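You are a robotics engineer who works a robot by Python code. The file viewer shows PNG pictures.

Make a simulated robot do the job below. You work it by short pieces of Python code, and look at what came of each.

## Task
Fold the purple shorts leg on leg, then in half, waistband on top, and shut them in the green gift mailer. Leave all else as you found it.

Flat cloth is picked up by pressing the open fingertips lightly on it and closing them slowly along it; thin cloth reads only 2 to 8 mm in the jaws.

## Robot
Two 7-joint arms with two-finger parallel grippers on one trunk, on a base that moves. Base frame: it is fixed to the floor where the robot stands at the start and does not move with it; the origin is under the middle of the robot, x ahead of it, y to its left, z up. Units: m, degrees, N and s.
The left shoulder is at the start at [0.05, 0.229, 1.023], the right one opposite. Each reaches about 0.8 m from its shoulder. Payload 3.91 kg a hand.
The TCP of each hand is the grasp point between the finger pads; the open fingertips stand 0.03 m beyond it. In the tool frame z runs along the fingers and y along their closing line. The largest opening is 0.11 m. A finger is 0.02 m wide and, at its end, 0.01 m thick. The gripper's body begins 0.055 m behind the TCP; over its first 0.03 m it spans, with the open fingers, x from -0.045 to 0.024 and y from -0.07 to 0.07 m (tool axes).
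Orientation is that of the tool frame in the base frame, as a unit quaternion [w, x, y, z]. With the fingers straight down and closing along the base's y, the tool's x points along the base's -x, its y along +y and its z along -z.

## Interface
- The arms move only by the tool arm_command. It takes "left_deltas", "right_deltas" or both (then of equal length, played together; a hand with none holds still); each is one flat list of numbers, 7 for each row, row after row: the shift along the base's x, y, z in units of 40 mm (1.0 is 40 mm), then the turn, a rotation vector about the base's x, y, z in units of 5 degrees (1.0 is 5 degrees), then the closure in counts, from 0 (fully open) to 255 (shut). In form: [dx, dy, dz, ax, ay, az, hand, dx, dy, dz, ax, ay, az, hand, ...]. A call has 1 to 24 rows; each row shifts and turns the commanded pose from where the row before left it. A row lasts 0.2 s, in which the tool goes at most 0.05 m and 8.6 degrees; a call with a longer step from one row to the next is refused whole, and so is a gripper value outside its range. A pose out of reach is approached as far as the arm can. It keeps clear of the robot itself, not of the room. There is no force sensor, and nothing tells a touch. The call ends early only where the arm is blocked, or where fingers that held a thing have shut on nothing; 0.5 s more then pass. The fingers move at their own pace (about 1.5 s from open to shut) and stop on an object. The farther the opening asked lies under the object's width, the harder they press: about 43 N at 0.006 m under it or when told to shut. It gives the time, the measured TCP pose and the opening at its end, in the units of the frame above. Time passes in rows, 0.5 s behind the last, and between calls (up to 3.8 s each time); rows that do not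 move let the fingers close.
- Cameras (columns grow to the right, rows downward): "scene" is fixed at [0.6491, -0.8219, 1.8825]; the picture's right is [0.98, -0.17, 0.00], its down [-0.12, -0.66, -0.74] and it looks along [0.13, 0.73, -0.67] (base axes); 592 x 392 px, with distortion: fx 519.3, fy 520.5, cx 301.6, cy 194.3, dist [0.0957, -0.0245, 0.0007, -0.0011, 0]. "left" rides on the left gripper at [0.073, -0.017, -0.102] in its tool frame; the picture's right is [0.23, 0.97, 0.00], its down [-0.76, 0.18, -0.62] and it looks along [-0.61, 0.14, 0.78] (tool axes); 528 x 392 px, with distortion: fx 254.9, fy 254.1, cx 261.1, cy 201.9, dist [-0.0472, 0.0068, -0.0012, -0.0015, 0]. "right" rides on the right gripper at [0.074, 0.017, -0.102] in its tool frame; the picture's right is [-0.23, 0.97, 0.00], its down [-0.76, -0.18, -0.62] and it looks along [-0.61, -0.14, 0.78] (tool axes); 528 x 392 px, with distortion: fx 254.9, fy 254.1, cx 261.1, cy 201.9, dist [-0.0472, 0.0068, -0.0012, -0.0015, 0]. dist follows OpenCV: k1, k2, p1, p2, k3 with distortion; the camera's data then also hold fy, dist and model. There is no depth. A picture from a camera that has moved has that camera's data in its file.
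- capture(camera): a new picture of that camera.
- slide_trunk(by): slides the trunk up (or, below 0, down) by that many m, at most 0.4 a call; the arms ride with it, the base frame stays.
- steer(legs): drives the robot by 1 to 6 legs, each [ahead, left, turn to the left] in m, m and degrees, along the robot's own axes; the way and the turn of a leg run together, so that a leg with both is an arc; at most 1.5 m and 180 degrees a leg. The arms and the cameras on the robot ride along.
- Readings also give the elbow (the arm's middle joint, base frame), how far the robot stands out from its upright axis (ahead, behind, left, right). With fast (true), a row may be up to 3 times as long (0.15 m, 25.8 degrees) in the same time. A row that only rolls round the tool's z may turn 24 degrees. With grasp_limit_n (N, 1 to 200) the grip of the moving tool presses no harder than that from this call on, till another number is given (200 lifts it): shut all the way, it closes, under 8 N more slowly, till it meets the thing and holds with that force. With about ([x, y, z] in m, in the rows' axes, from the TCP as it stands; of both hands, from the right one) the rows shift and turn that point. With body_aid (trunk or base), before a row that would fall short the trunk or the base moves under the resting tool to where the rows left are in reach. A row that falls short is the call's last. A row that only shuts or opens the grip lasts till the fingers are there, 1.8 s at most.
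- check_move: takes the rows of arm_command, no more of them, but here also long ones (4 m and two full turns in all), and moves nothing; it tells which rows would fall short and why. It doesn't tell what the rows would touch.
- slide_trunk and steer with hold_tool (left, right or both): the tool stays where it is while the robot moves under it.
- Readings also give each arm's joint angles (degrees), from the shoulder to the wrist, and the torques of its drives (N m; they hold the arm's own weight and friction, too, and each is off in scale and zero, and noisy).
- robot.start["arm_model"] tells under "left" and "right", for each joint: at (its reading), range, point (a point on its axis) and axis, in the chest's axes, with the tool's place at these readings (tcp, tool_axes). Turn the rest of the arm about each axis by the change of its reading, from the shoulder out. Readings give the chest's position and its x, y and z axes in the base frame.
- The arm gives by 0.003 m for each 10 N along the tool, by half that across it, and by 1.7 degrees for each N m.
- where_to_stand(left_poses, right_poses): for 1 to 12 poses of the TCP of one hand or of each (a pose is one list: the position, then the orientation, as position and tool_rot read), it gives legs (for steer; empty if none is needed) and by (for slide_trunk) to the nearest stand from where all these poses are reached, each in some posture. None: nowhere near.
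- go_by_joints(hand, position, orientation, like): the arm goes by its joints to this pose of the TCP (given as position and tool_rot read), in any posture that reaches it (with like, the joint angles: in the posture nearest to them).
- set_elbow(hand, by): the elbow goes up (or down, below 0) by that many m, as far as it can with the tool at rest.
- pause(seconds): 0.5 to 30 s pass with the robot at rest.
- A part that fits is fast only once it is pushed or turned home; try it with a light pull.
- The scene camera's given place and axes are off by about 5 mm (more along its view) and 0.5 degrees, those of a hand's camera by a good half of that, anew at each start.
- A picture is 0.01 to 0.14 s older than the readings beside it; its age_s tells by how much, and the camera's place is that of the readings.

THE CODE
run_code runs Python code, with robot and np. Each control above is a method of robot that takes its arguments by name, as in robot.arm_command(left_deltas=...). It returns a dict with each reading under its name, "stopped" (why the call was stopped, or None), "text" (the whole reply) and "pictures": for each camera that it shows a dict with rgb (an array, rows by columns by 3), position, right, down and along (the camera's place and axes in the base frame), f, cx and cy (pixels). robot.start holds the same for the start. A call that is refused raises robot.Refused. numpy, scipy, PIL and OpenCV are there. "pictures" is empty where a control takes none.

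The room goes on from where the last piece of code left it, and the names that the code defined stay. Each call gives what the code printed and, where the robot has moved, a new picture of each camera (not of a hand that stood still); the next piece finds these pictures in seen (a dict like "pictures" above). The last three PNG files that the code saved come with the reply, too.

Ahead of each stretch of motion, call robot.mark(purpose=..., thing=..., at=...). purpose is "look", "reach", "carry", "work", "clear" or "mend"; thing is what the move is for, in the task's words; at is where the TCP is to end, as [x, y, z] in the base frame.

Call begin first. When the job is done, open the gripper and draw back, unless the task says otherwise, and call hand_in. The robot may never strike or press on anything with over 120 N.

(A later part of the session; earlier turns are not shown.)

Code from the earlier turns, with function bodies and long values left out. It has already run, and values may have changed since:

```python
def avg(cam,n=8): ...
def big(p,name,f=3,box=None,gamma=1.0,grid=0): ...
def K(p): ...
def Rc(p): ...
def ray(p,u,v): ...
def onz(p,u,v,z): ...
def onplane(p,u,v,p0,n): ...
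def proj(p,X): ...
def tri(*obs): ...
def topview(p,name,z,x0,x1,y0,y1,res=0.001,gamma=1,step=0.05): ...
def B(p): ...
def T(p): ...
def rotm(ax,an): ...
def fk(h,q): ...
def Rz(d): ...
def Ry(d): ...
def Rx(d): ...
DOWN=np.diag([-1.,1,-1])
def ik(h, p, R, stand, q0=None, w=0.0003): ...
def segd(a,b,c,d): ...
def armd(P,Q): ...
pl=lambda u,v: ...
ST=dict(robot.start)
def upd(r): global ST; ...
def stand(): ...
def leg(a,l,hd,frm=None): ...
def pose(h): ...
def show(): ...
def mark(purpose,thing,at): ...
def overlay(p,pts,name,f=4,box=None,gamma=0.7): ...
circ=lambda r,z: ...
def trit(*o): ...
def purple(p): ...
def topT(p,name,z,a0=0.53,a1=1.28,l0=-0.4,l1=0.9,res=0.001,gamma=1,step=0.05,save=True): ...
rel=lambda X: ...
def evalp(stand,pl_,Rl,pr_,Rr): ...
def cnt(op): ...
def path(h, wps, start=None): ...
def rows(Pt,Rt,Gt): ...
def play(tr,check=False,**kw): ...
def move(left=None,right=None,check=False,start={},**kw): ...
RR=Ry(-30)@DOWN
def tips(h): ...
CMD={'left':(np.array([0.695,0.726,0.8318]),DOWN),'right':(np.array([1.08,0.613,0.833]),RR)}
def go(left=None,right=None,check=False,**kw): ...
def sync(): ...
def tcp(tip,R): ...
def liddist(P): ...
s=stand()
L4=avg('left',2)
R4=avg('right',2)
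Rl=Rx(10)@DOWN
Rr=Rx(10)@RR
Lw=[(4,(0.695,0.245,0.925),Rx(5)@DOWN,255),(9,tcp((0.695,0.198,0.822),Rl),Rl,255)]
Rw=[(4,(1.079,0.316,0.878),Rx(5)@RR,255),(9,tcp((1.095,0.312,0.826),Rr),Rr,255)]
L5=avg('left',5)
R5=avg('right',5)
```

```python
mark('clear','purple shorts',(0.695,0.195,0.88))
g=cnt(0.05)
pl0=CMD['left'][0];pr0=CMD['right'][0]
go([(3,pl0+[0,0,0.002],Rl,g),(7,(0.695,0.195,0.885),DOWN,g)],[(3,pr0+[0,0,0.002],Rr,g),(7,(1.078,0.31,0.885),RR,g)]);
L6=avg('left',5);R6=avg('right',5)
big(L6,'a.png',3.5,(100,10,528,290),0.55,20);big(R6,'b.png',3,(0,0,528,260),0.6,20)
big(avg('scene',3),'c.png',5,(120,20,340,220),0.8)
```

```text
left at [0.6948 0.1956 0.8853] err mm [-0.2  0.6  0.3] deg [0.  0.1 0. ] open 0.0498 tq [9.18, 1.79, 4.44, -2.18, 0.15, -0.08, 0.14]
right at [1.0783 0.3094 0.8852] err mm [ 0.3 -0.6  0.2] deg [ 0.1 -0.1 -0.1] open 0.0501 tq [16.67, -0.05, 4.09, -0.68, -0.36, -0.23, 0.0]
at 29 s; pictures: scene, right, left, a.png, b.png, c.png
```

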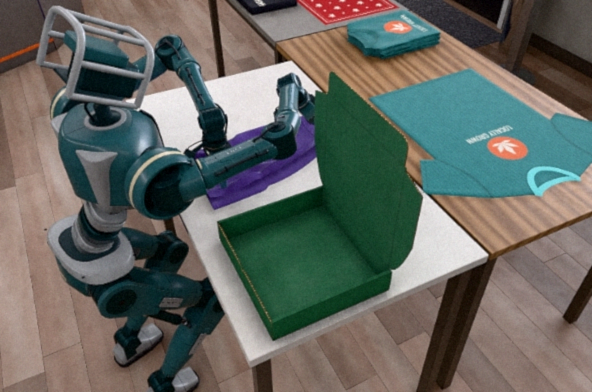

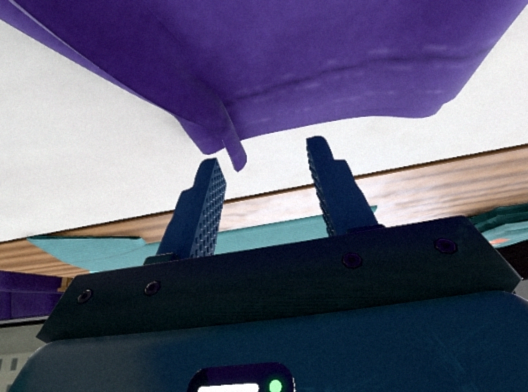

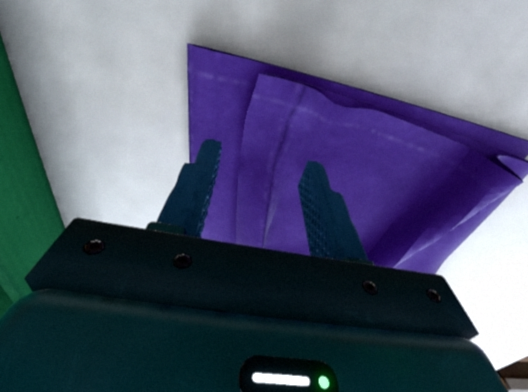

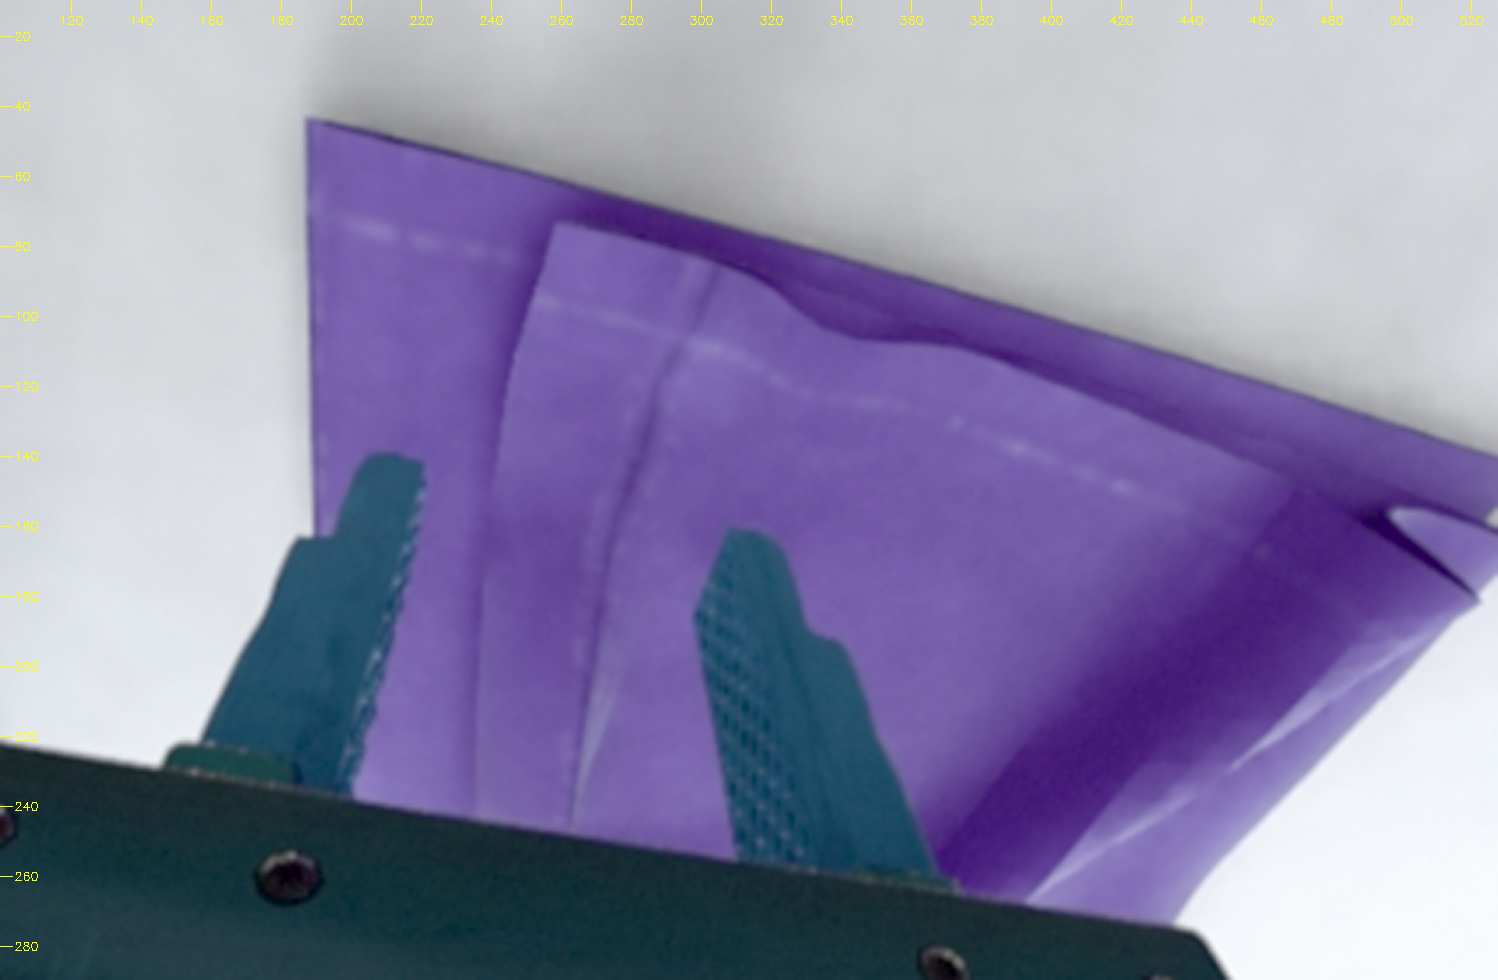

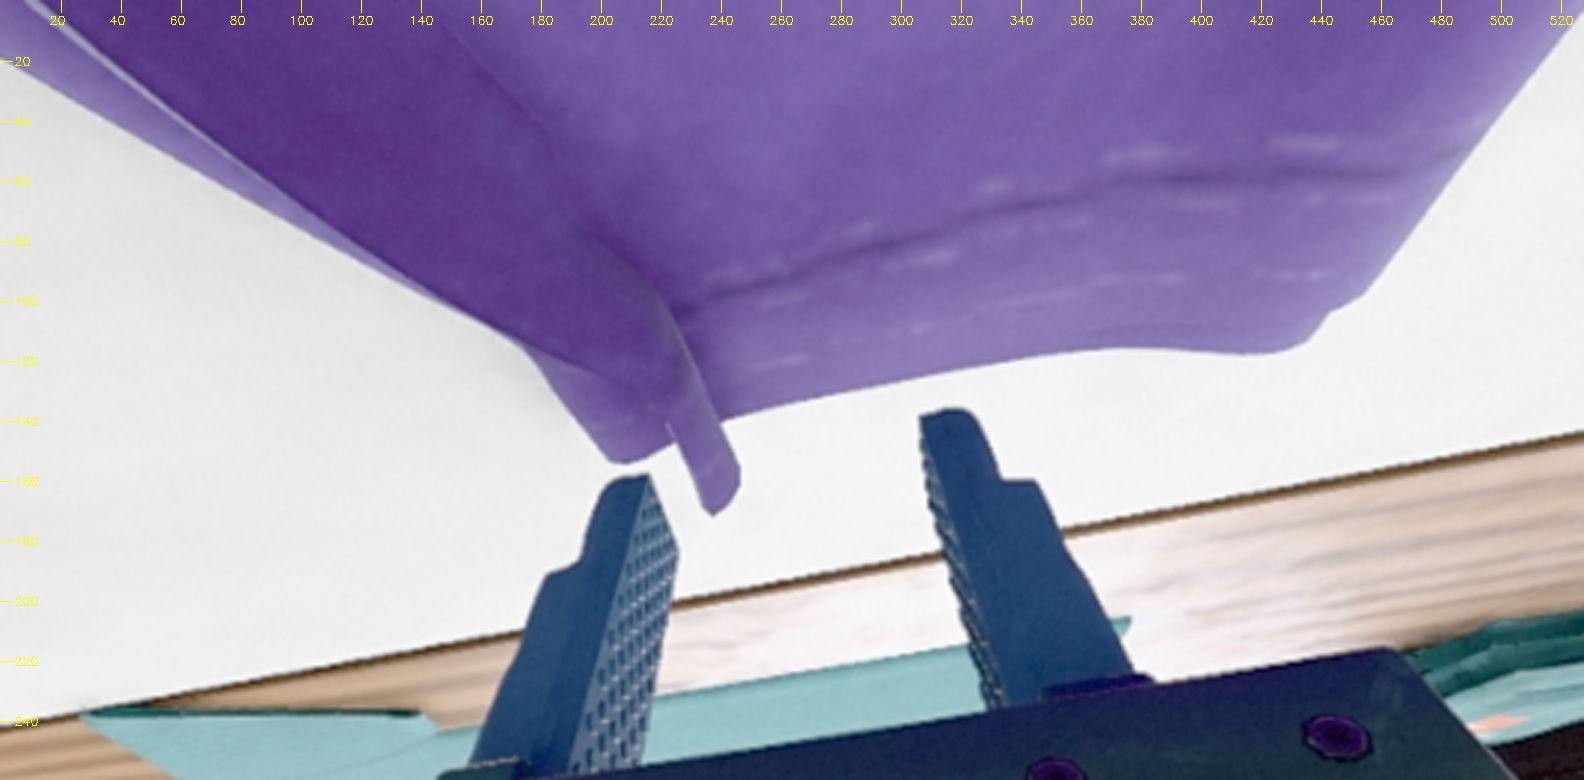

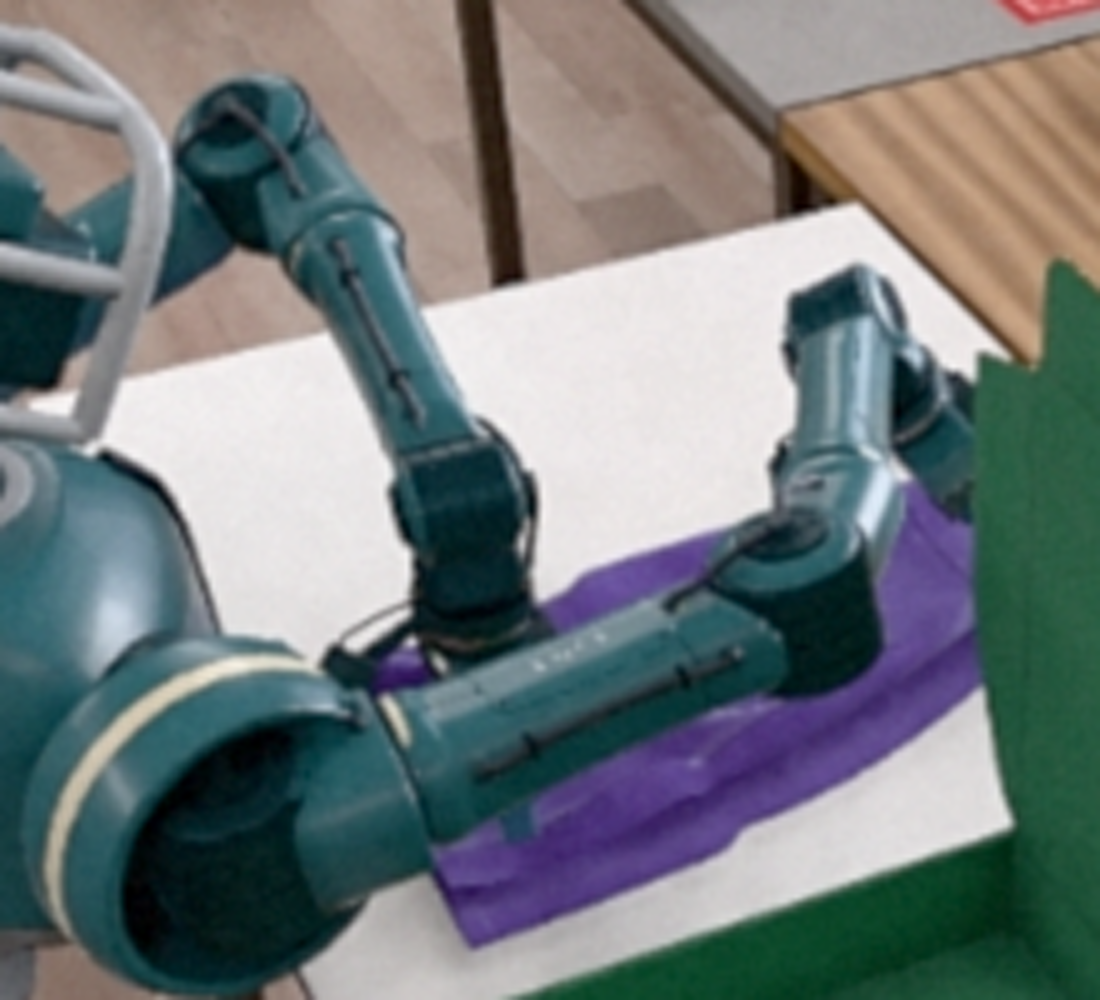

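```python
S6=avg('scene',8)
topT(L6,'a.png',0.812,0.6,1.2,0.05,0.55,0.0006,0.55)
topT(R6,'b.png',0.812,0.85,1.22,0.1,0.55,0.0005,0.55)
big(S6,'c.png',9,(190,110,330,215),0.6,10)
```

```text
at 29 s; pictures: a.png, b.png, c.png
```

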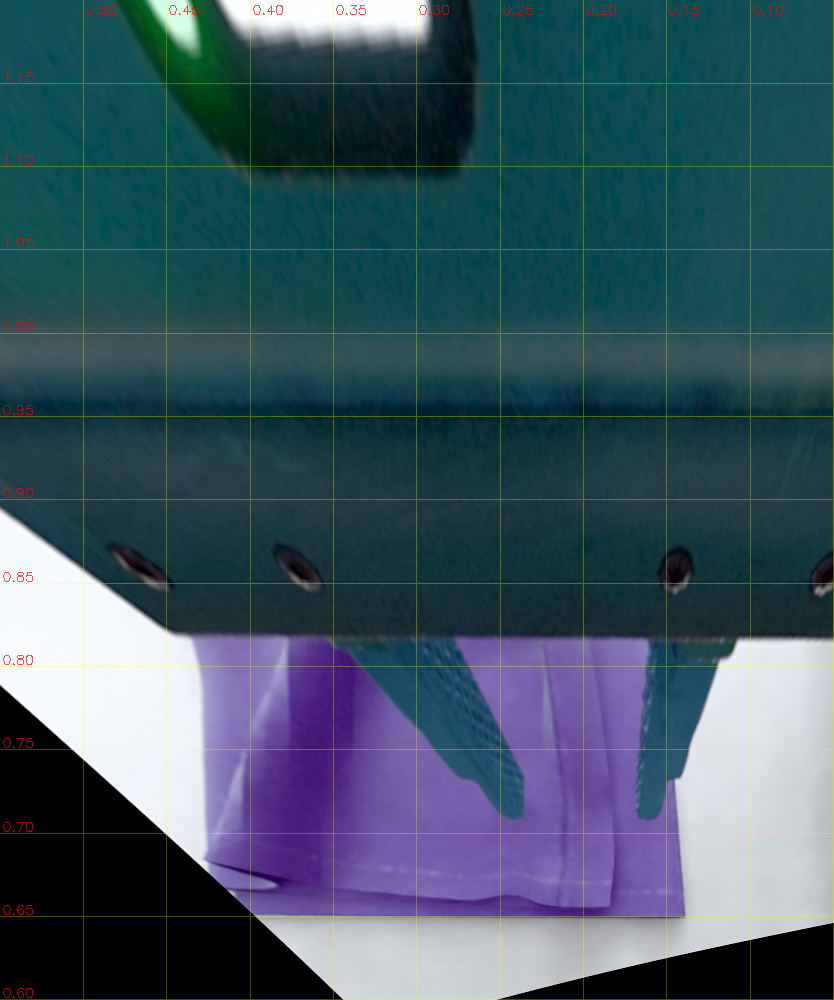

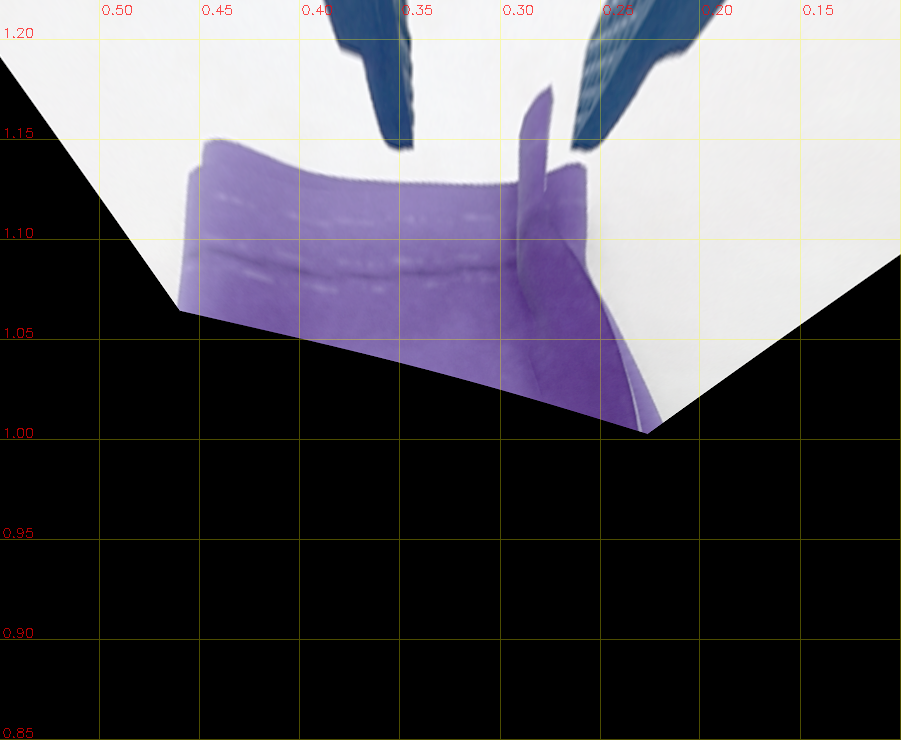

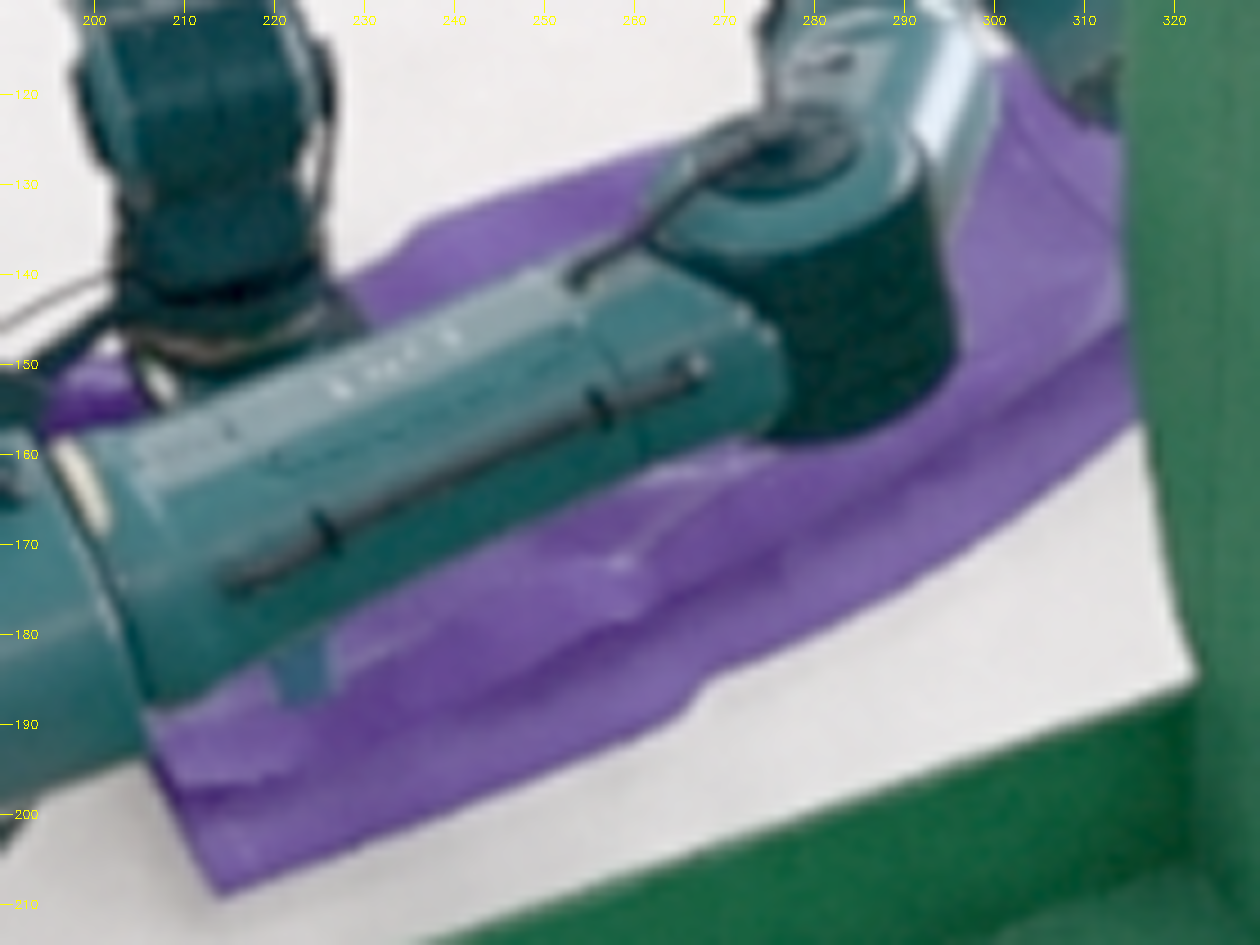

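```python
for uv in [(206,196),(222,196),(226,185),(238,179),(250,181),(261,178),(258,172),(265,165),(272,160),(285,165),(300,155),(313,146)]:
    print(uv,T(onz(S6,*uv,0.815)),T(onz(S6,*uv,0.83))[1].round(3))
for uv in [(150,10),(200,80),(222,100),(10,0),(100,70),(200,125),(238,171)]:
    print(uv,[T(onz(R6,*uv,z))[:2].round(3) for z in(0.812,0.825,0.84)])
st=stand()
for p in[(1.02,0.33,0.84),(1.02,0.22,0.84)]:
    q,e,PR=ik('right',p,RR,st,ST['right_joint angles']);ql,el,PL=ik('left',(0.75,0.15,0.836),DOWN,st,ST['left_joint angles']);print(q.round(),ql.round(),el,liddist(PR),armd(PL,PR),PR[3])
```

```text
(206, 196) [0.6495 0.194  0.815 ] 0.178
(222, 196) [0.6925 0.1722 0.815 ] 0.156
(226, 185) [0.7212 0.2141 0.815 ] 0.197
(238, 179) [0.765 0.224 0.815] 0.207
(250, 181) [0.7949 0.1981 0.815 ] 0.182
(261, 178) [0.8314 0.1958 0.815 ] 0.179
(258, 172) [0.8346 0.2272 0.815 ] 0.21
(265, 165) [0.8689 0.2495 0.815 ] 0.232
(272, 160) [0.9    0.2628 0.815 ] 0.245
(285, 165) [0.9269 0.2202 0.815 ] 0.203
(300, 155) [0.994 0.245 0.815] 0.228
(313, 146) [1.0556 0.2691 0.815 ] 0.252
(150, 10) [array([1.024, 0.28 ]), array([1.018, 0.285]), array([1.01 , 0.291])]
(200, 80) [array([1.066, 0.286]), array([1.055, 0.29 ]), array([1.043, 0.295])]
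(222, 100) [array([1.084, 0.292]), array([1.072, 0.296]), array([1.057, 0.3  ])]
(10, 0) [array([1.005, 0.23 ]), array([1.  , 0.24]), array([0.995, 0.252])]
(100, 70) [array([1.043, 0.239]), array([1.035, 0.248]), array([1.025, 0.259])]
(200, 125) [array([1.102, 0.27 ]), array([1.087, 0.276]), array([1.071, 0.283])]
(238, 171) [array([1.177, 0.276]), array([1.154, 0.281]), array([1.128, 0.288])]
[  95.   18. -101.   79. -113.   76.  -99.] [ 105.  -20. -101.   83.  107.  -76.   84.] 1.661492077986115e-05 0.10836898282888895 0.10515098701386116 [0.8309 0.0472 1.044 ]
[  96.   37. -102.   95. -115.   74. -102.] [ 105.  -20. -101.   83.  107.  -76.   84.] 1.661492077986115e-05 0.08096696388115601 0.13689346877926126 [ 0.815  -0.0568  1.0456]
at 29 s; pictures: none, as the robot has not moved
```

```python
Rl=Rx(-15)@DOWN
Lw=[(4,(0.745,0.236,0.862),Rl,255),(7,(0.75,0.236,0.838),Rl,255)]
Rw=[(4,(1.0,0.32,0.875),RR,255),(7,(0.98,0.318,0.845),RR,255)]
mark('mend','purple shorts',Lw[-1][1])
go(Lw,Rw);show()
```

```text
left at [0.7497 0.236  0.8383] err mm [-0.3 -0.   0.3] deg [0.1 0.1 0. ] open 0.0 tq [10.8, 0.18, 4.61, -0.36, 0.22, 0.08, 0.23]
right at [0.9801 0.3172 0.8457] err mm [ 0.1 -0.8  0.7] deg [0.1 0.1 0.1] open 0.0 tq [15.26, -0.08, 4.97, -0.92, -0.28, 0.04, -0.06]
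t 31.0 stand [ 0.4122  0.2487 15.4     1.0237] out [0.59, 0.3, 0.3, 0.39]
left [0.7497 0.236  0.8383] z [-0.002 -0.256 -0.967] y [-0.001  0.967 -0.256] open 0.0 elb [0.692 0.574 1.079] 
   q [101.0, 5.4, -100.2, 105.0, 100.7, -63.7, 81.6] tq [10.8, 0.18, 4.61, -0.36, 0.22, 0.08, 0.23]
right [0.9801 0.3172 0.8457] z [ 0.498  0.003 -0.867] y [-0.002  1.     0.002] open 0.0 elb [0.83  0.025 1.053] 
   q [96.6, 22.2, -101.2, 91.0, -114.3, 78.9, -91.7] tq [15.26, -0.08, 4.97, -0.92, -0.28, 0.04, -0.06]
at 31 s; pictures: scene, right, left
```

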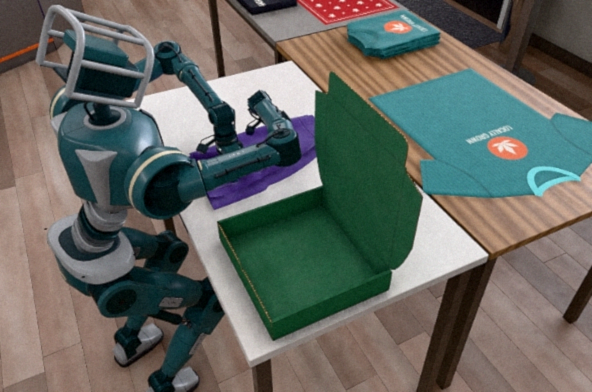

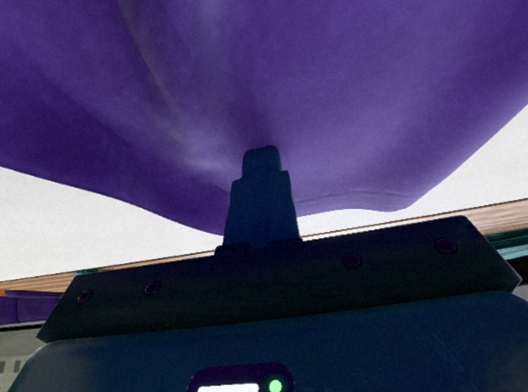

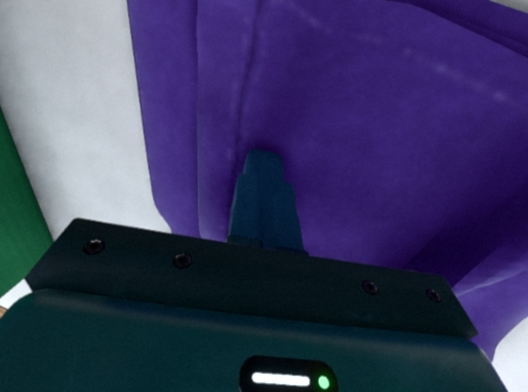

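```python
mark('mend','purple shorts',(0.75,0.165,0.837))
go([(1,(0.75,0.234,0.8365),Rl,255),(7,(0.75,0.175,0.8365),Rl,255)],[(1,(0.98,0.312,0.844),RR,255),(7,(0.98,0.235,0.844),RR,255)]);
L7=avg('left',4);R7=avg('right',4);S7=avg('scene',5)
big(L7,'a.png',2.5,(0,0,528,290),0.55,20);big(R7,'b.png',2.5,(0,0,528,260),0.6,20)
big(S7,'c.png',8,(180,100,330,215),0.6,10)
```

```text
left at [0.7499 0.1757 0.838 ] err mm [-0.1  0.7  1.5] deg [ 0.4  0.2 -0.1] open 0.0 tq [9.5, -0.23, 4.72, -0.16, 0.13, 0.46, 0.24]
right at [0.9797 0.2343 0.8439] err mm [-0.3 -0.7 -0.1] deg [0.1 0.1 0.3] open 0.0 tq [14.77, -0.87, 5.29, -0.4, -0.35, 0.11, 0.02]
at 33 s; pictures: scene, right, left, a.png, b.png, c.png
```

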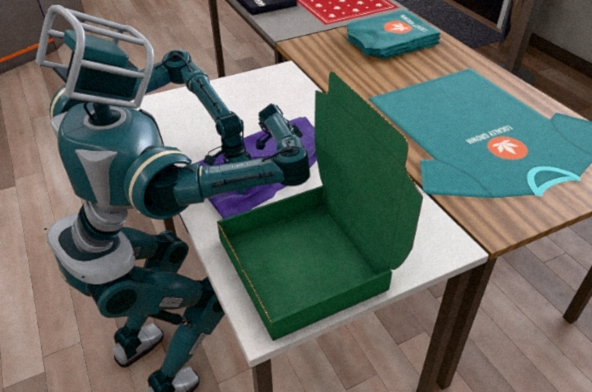

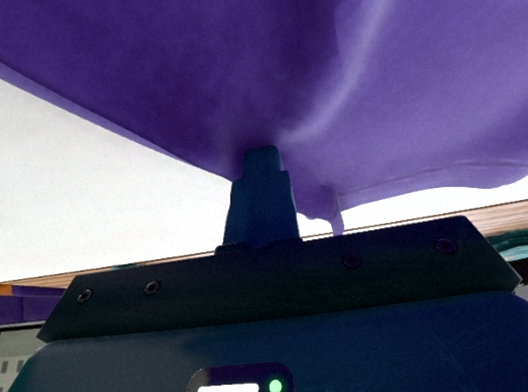

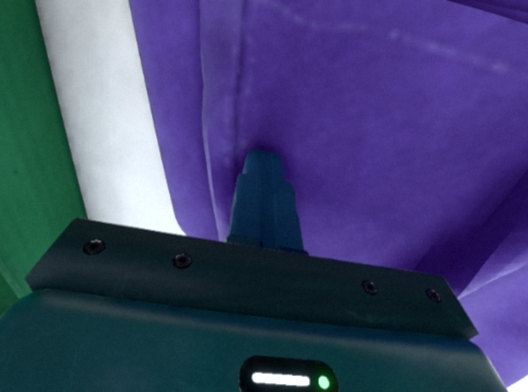

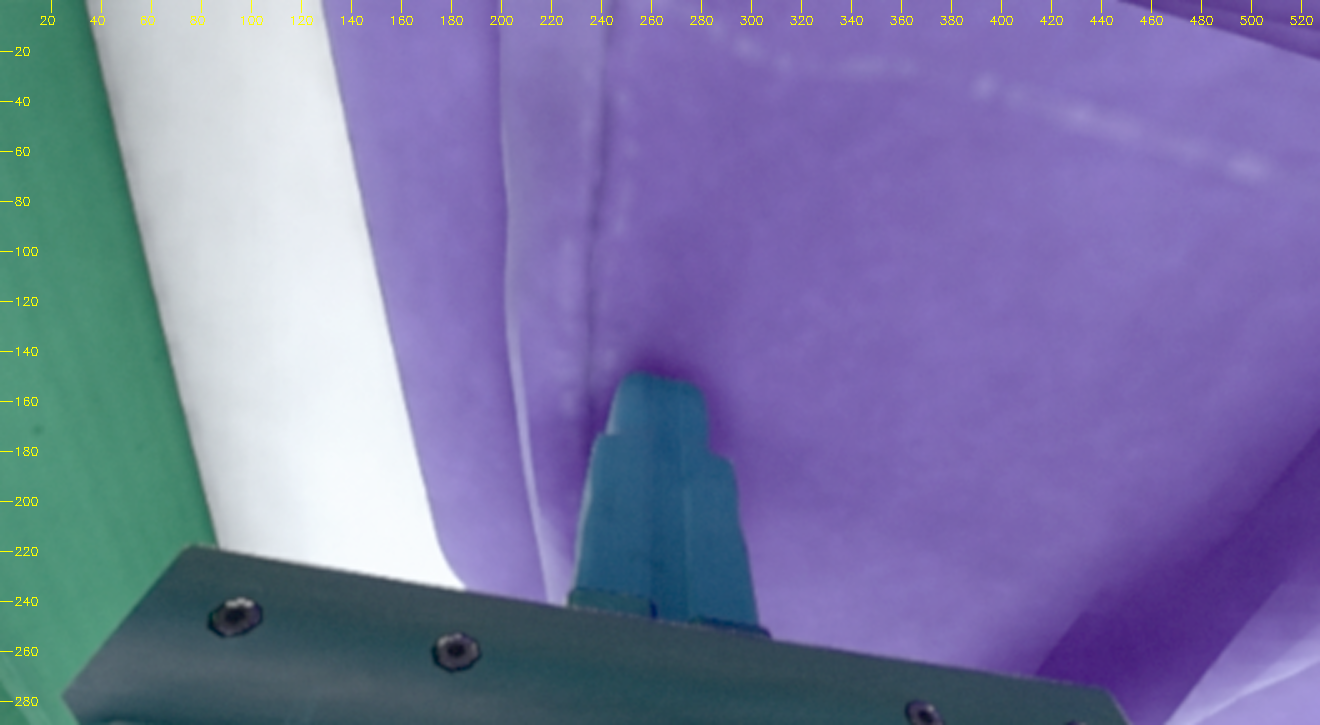

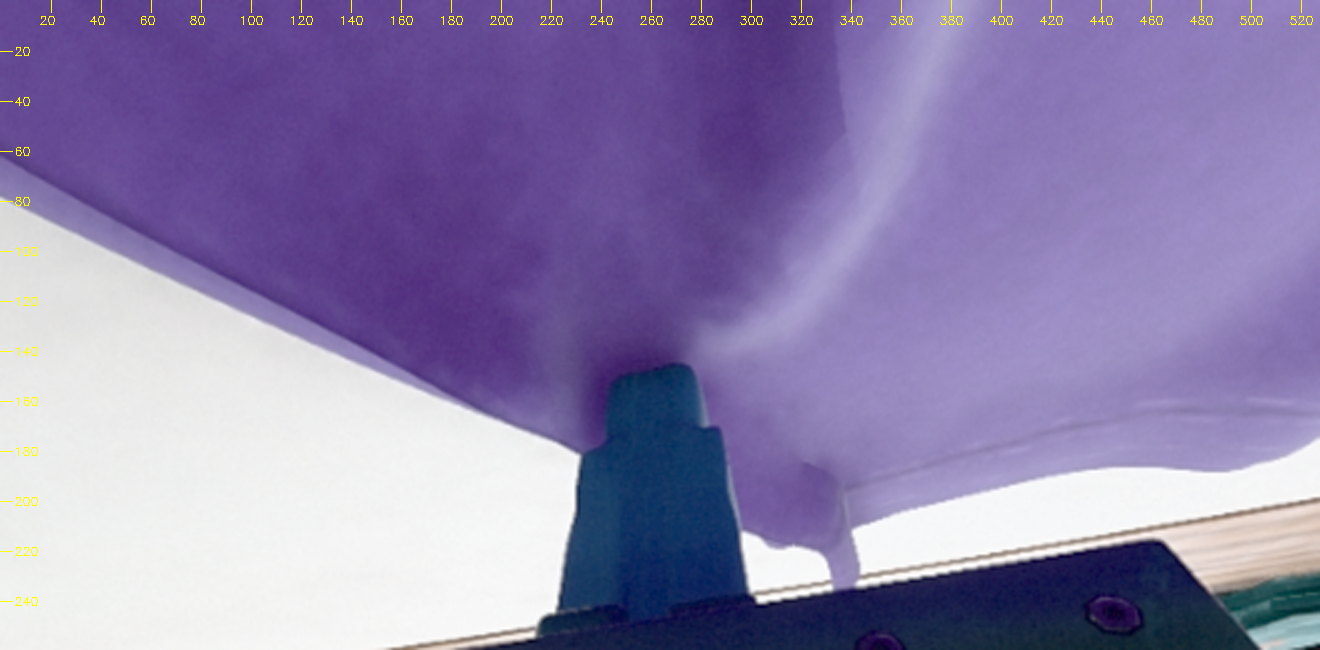

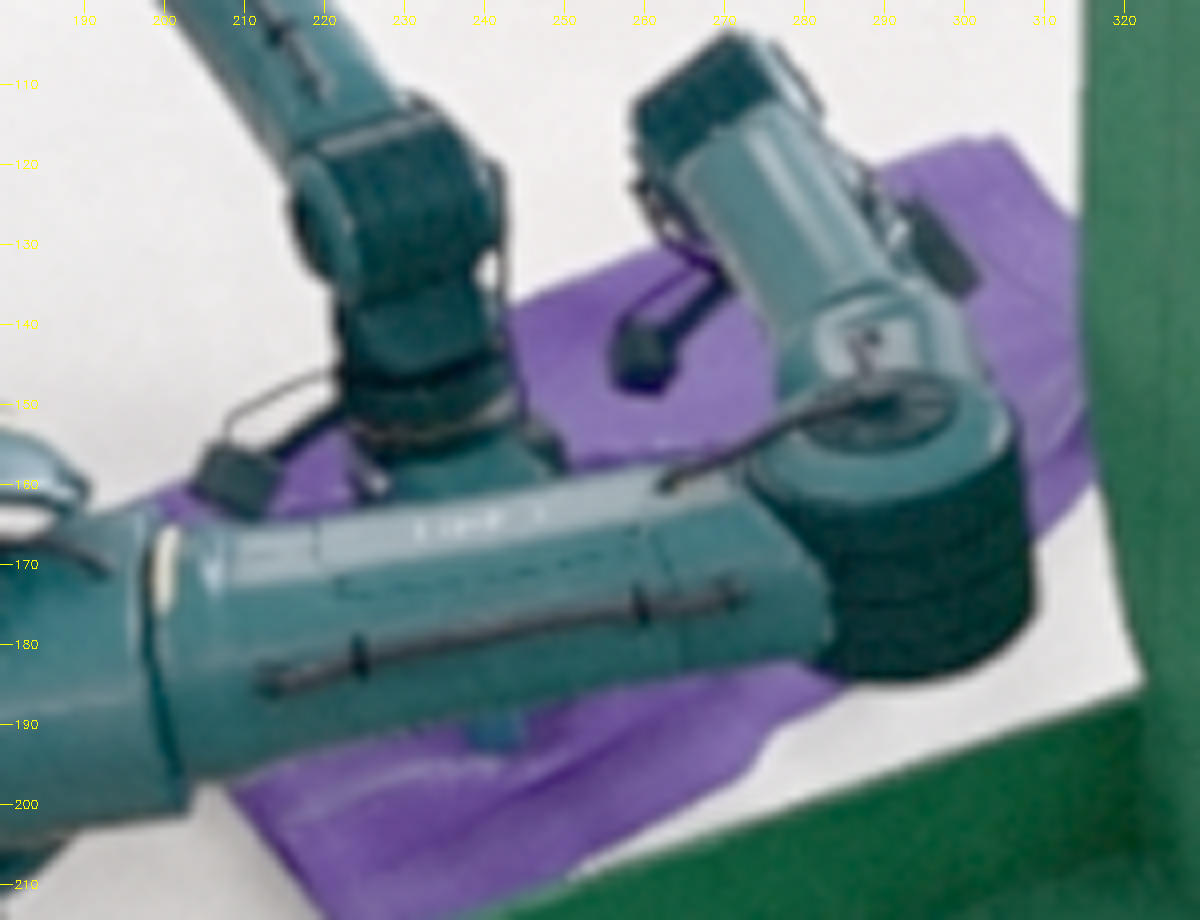

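```python
for uv in [(243,0),(239,70),(234,150),(200,0),(202,120),(218,235),(128,0),(173,215),(290,15),(500,67)]: print(uv,T(onz(L7,*uv,0.809)))
for uv in [(0,62),(0,79),(230,180),(337,195),(340,210),(490,188),(335,233),(310,218)]: print(uv,T(onz(R7,*uv,0.81)))
print(T(onz(S7,304,116.5,0.82)),T(onz(S7,244,138,0.82)),T(onz(S7,209,199,0.805)),T(onz(S7,220,214,0.805)))
print(trit((R6,238,171),(R7,338,240)))
```

```text
(243, 0) [0.6765 0.1417 0.809 ]
(239, 70) [0.7047 0.1452 0.809 ]
(234, 150) [0.7481 0.1502 0.809 ]
(200, 0) [0.6808 0.1218 0.809 ]
(202, 120) [0.7362 0.1285 0.809 ]
(218, 235) [0.822  0.1499 0.809 ]
(128, 0) [0.6884 0.0846 0.809 ]
(173, 215) [0.8181 0.1121 0.809 ]
(290, 15) [0.677  0.1635 0.809 ]
(500, 67) [0.6721 0.253  0.809 ]
(0, 62) [0.9068 0.1633 0.81  ]
(0, 79) [0.9118 0.1563 0.81  ]
(230, 180) [1.0206 0.2087 0.81  ]
(337, 195) [1.0876 0.2887 0.81  ]
(340, 210) [1.1337 0.2955 0.81  ]
(490, 188) [1.1501 0.459  0.81  ]
(335, 233) [1.2389 0.2978 0.81  ]
(310, 218) [1.144 0.263 0.81 ]
[1.1054 0.4338 0.82  ] [0.8617 0.4102 0.82  ] [0.6557 0.188  0.805 ] [0.6627 0.1116 0.805 ]
(array([1.1278, 0.2868, 0.8416]), [0.0017, 0.0017])
at 33 s; pictures: none, as the robot has not moved
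```

```python
g=cnt(0.034)
Lw=[(3,(0.742,0.168,0.858),Rx(-9)@DOWN,g),(7,(0.715,0.152,0.852),DOWN,g),(11,(0.715,0.152,0.8362),DOWN,g),(16,(0.715,0.152,0.8362),DOWN,g)]
Rw=[(2,(0.99,0.245,0.87),RR,255),(6,(1.085,0.325,0.868),RR,255),(9,(1.105,0.32,0.846),RR,255),(16,(1.105,0.245,0.845),RR,255)]
r=go(Lw,Rw,check=True)
if 'every row is in reach' in r['text']:
    mark('mend','purple shorts',Lw[-1][1])
    go(Lw,Rw);show()
    L8=avg('left',3);R8=avg('right',3)
    big(L8,'a.png',2.5,(0,0,528,290),0.55,20);big(R8,'b.png',2.5,(0,0,528,260),0.6,20)
```

```text
left_deltas max step 0.010707545379811929 2.250000000000001
right_deltas max step 0.039650869990524 0.0
every row is in reach
left at [0.7151 0.1523 0.8369] err mm [0.1 0.3 0.7] deg [-0.3  0.1  0. ] open 0.0342 tq [8.86, 1.55, 4.16, -1.02, 0.18, 0.05, 0.19]
right at [1.105  0.2446 0.8452] err mm [ 0.  -0.4  0.2] deg [0.1 0.1 0.1] open 0.0 tq [17.84, -0.99, 4.52, -0.91, -0.22, -0.08, 0.01]
t 36.8 stand [ 0.4122  0.2487 15.4     1.0227] out [0.69, 0.3, 0.3, 0.41]
left [0.7151 0.1523 0.8369] z [-0.001 -0.006 -1.   ] y [-0.     1.    -0.006] open 0.0342 elb [0.699 0.445 1.098] 
   q [105.8, -18.5, -99.9, 90.7, 105.3, -75.1, 90.6] tq [8.86, 1.55, 4.16, -1.02, 0.18, 0.05, 0.19]
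right [1.105  0.2446 0.8452] z [ 0.498  0.003 -0.867] y [-0.002  1.     0.002] open 0.0 elb [0.829 0.005 1.039] 
   q [93.9, 25.8, -99.6, 67.6, -110.1, 68.5, -117.1] tq [17.84, -0.99, 4.52, -0.91, -0.22, -0.08, 0.01]
at 37 s; pictures: scene, right, left, a.png, b.png
```

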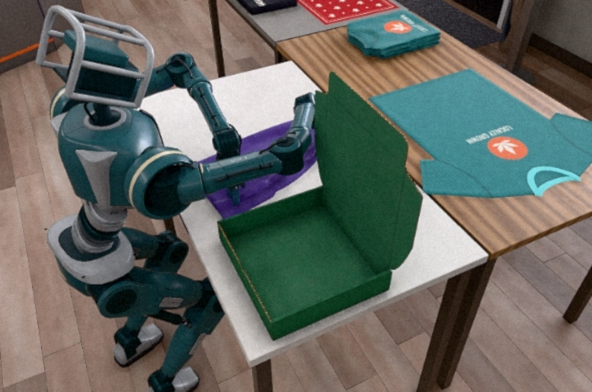

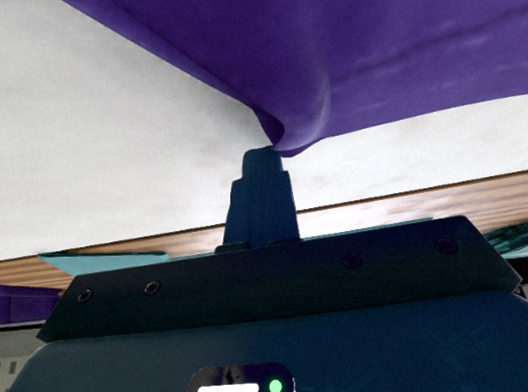

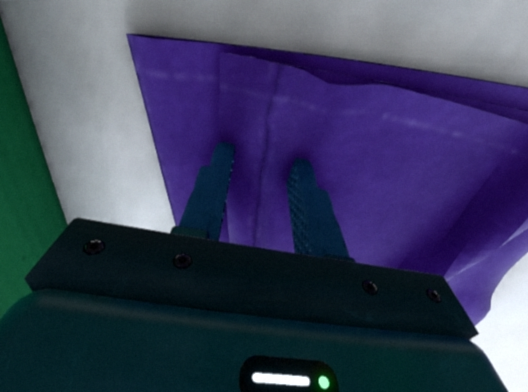

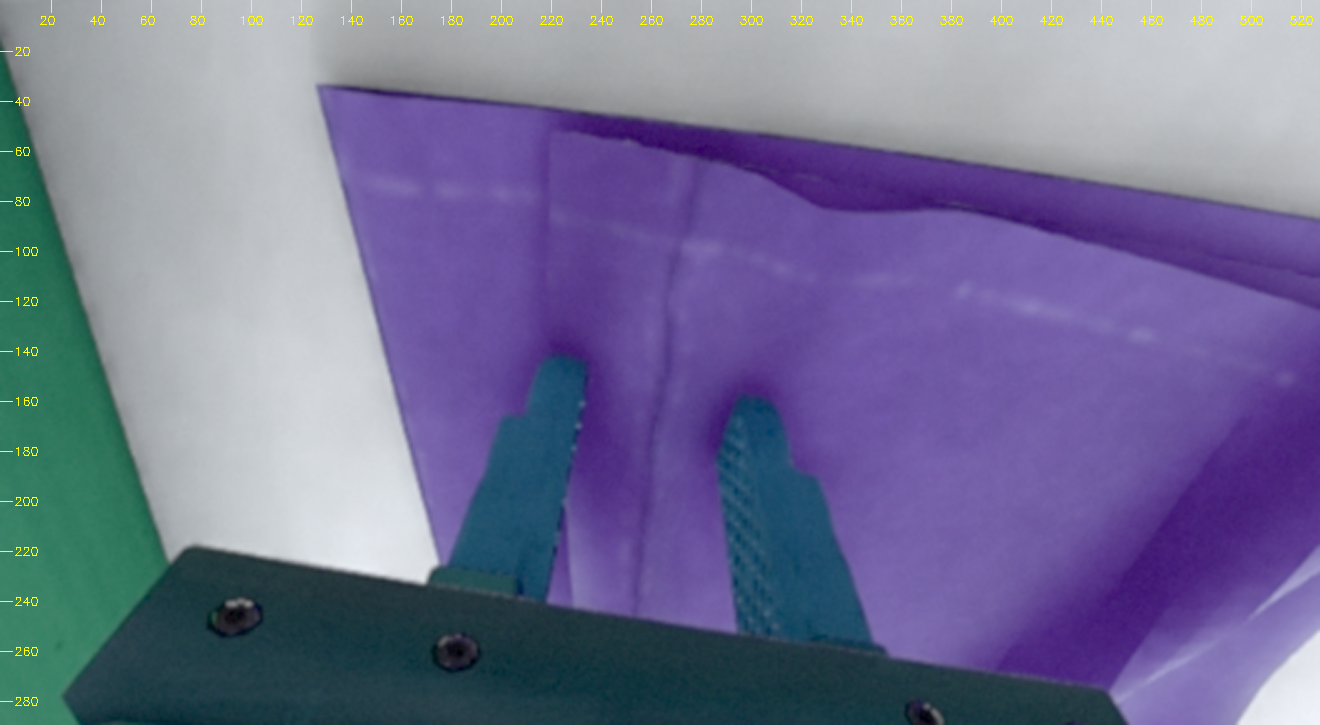

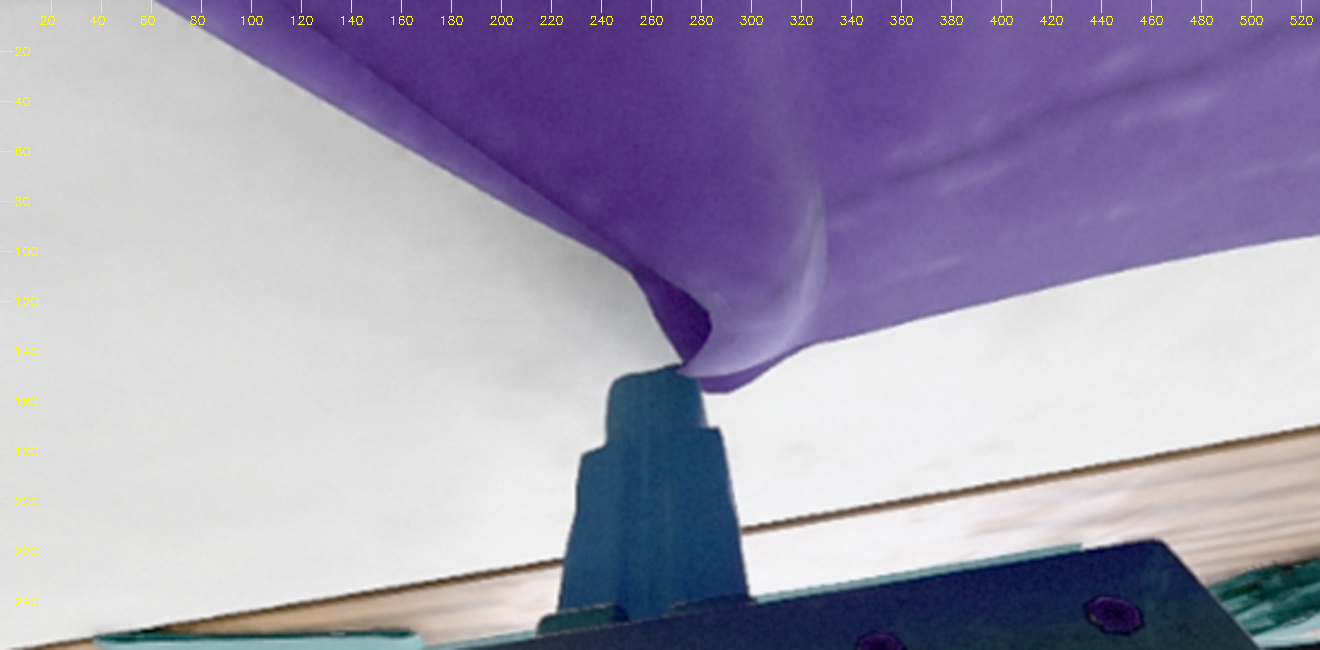

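```python
Lw=[(5,(0.715,0.150,0.836),DOWN,cnt(0.012)),(6,(0.715,0.149,0.836),DOWN,255),(8,(0.715,0.149,0.836),DOWN,255)]
Rw=[(3,(1.118,0.232,0.846),RR,255),(8,(1.11,0.27,0.90),RR,255)]
go(Lw,Rw);
L8=avg('left',3);R8=avg('right',3)
big(L8,'a.png',2.5,(0,0,528,290),0.55,20);big(R8,'b.png',2.5,(0,0,528,260),0.6,20)
```

```text
left at [0.7151 0.1493 0.8367] err mm [0.1 0.3 0.7] deg [-0.1 -0.1  0.1] open 0.0027 tq [8.86, 1.75, 3.9, -0.75, 0.15, 0.04, 0.18]
right at [1.1095 0.2704 0.9003] err mm [-0.5  0.4  0.3] deg [-0.   0.1  0.1] open 0.0 tq [18.28, -0.09, 4.33, -0.53, -0.3, -0.22, 0.05]
at 39 s; pictures: scene, right, left, a.png, b.png
```

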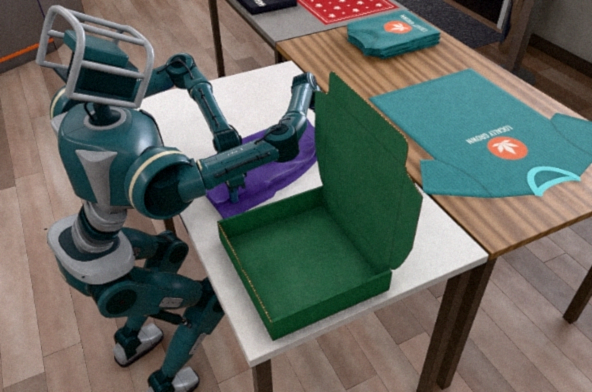

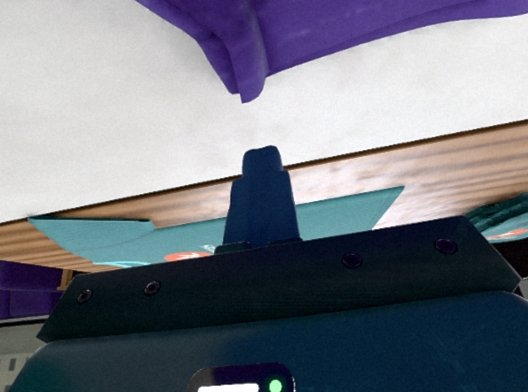

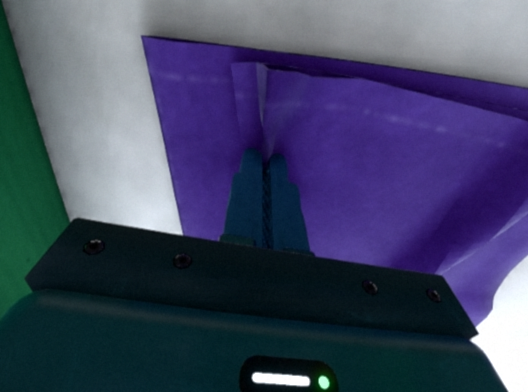

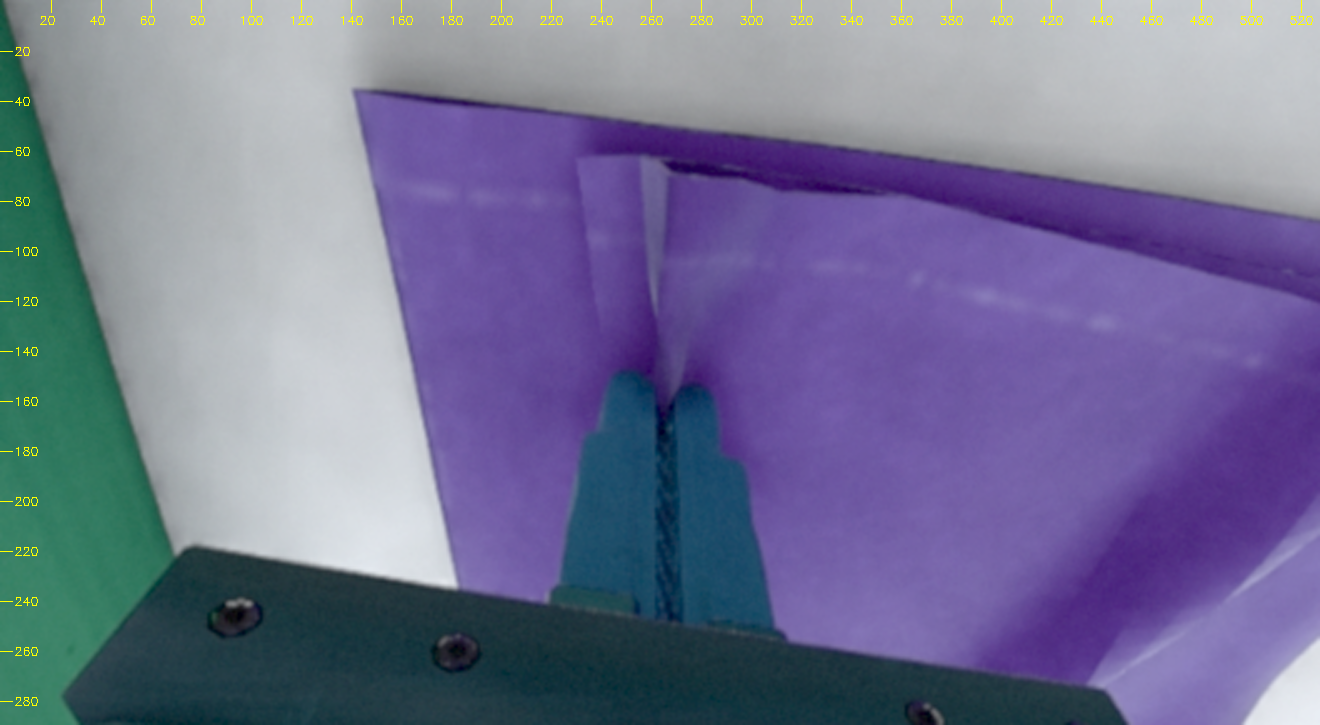

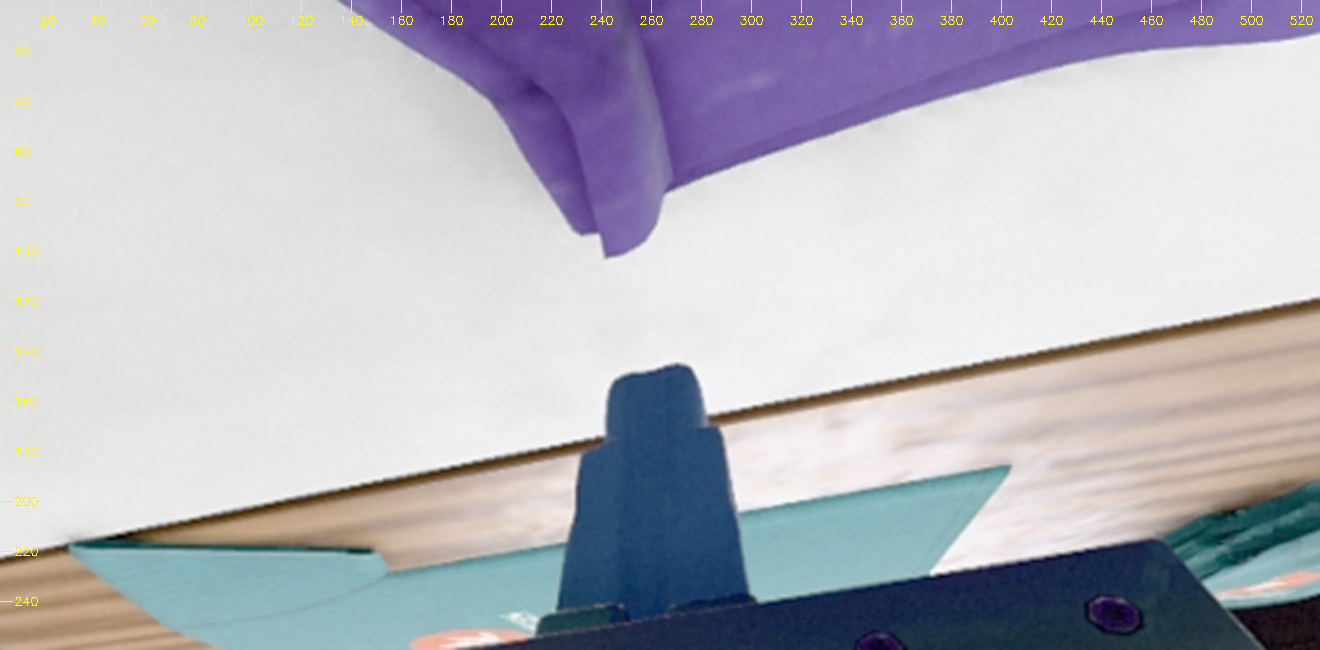

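```python
Rl=Rx(-12)@DOWN
Lw=[(2,(0.715,0.147,0.853),Rx(-3)@DOWN,255),(7,tcp((0.714,0.098,0.819),Rl),Rl,255)]
mark('mend','purple shorts',Lw[-1][1])
go(Lw);show()
L8=avg('left',3)
big(L8,'a.png',2.5,(0,0,528,290),0.55,20)
```

```text
left at [0.7143 0.1038 0.8489] err mm [ 0.3 -0.4  0.6] deg [0.1 0.2 0.1] open 0.0027 tq [8.88, 1.6, 5.62, -0.94, 0.26, 0.48, 0.18]
t 40.5 stand [ 0.4122  0.2487 15.4     1.0219] out [0.7, 0.3, 0.3, 0.38]
left [0.7143 0.1038 0.8489] z [-0.002 -0.207 -0.978] y [-0.002  0.978 -0.207] open 0.0027 elb [0.7   0.438 1.087] 
   q [103.6, -19.7, -96.8, 88.6, 103.3, -67.2, 91.1] tq [8.88, 1.6, 5.62, -0.94, 0.26, 0.48, 0.18]
right [1.1097 0.2703 0.9001] z [ 0.498  0.001 -0.867] y [-0.002  1.    -0.   ] open 0.0 elb [0.829 0.033 1.062] 
   q [98.2, 20.5, -97.2, 61.2, -106.5, 73.5, -120.9] tq [17.48, -0.71, 4.26, -0.81, -0.3, -0.24, 0.02]
at 41 s; pictures: scene, left, a.png
```

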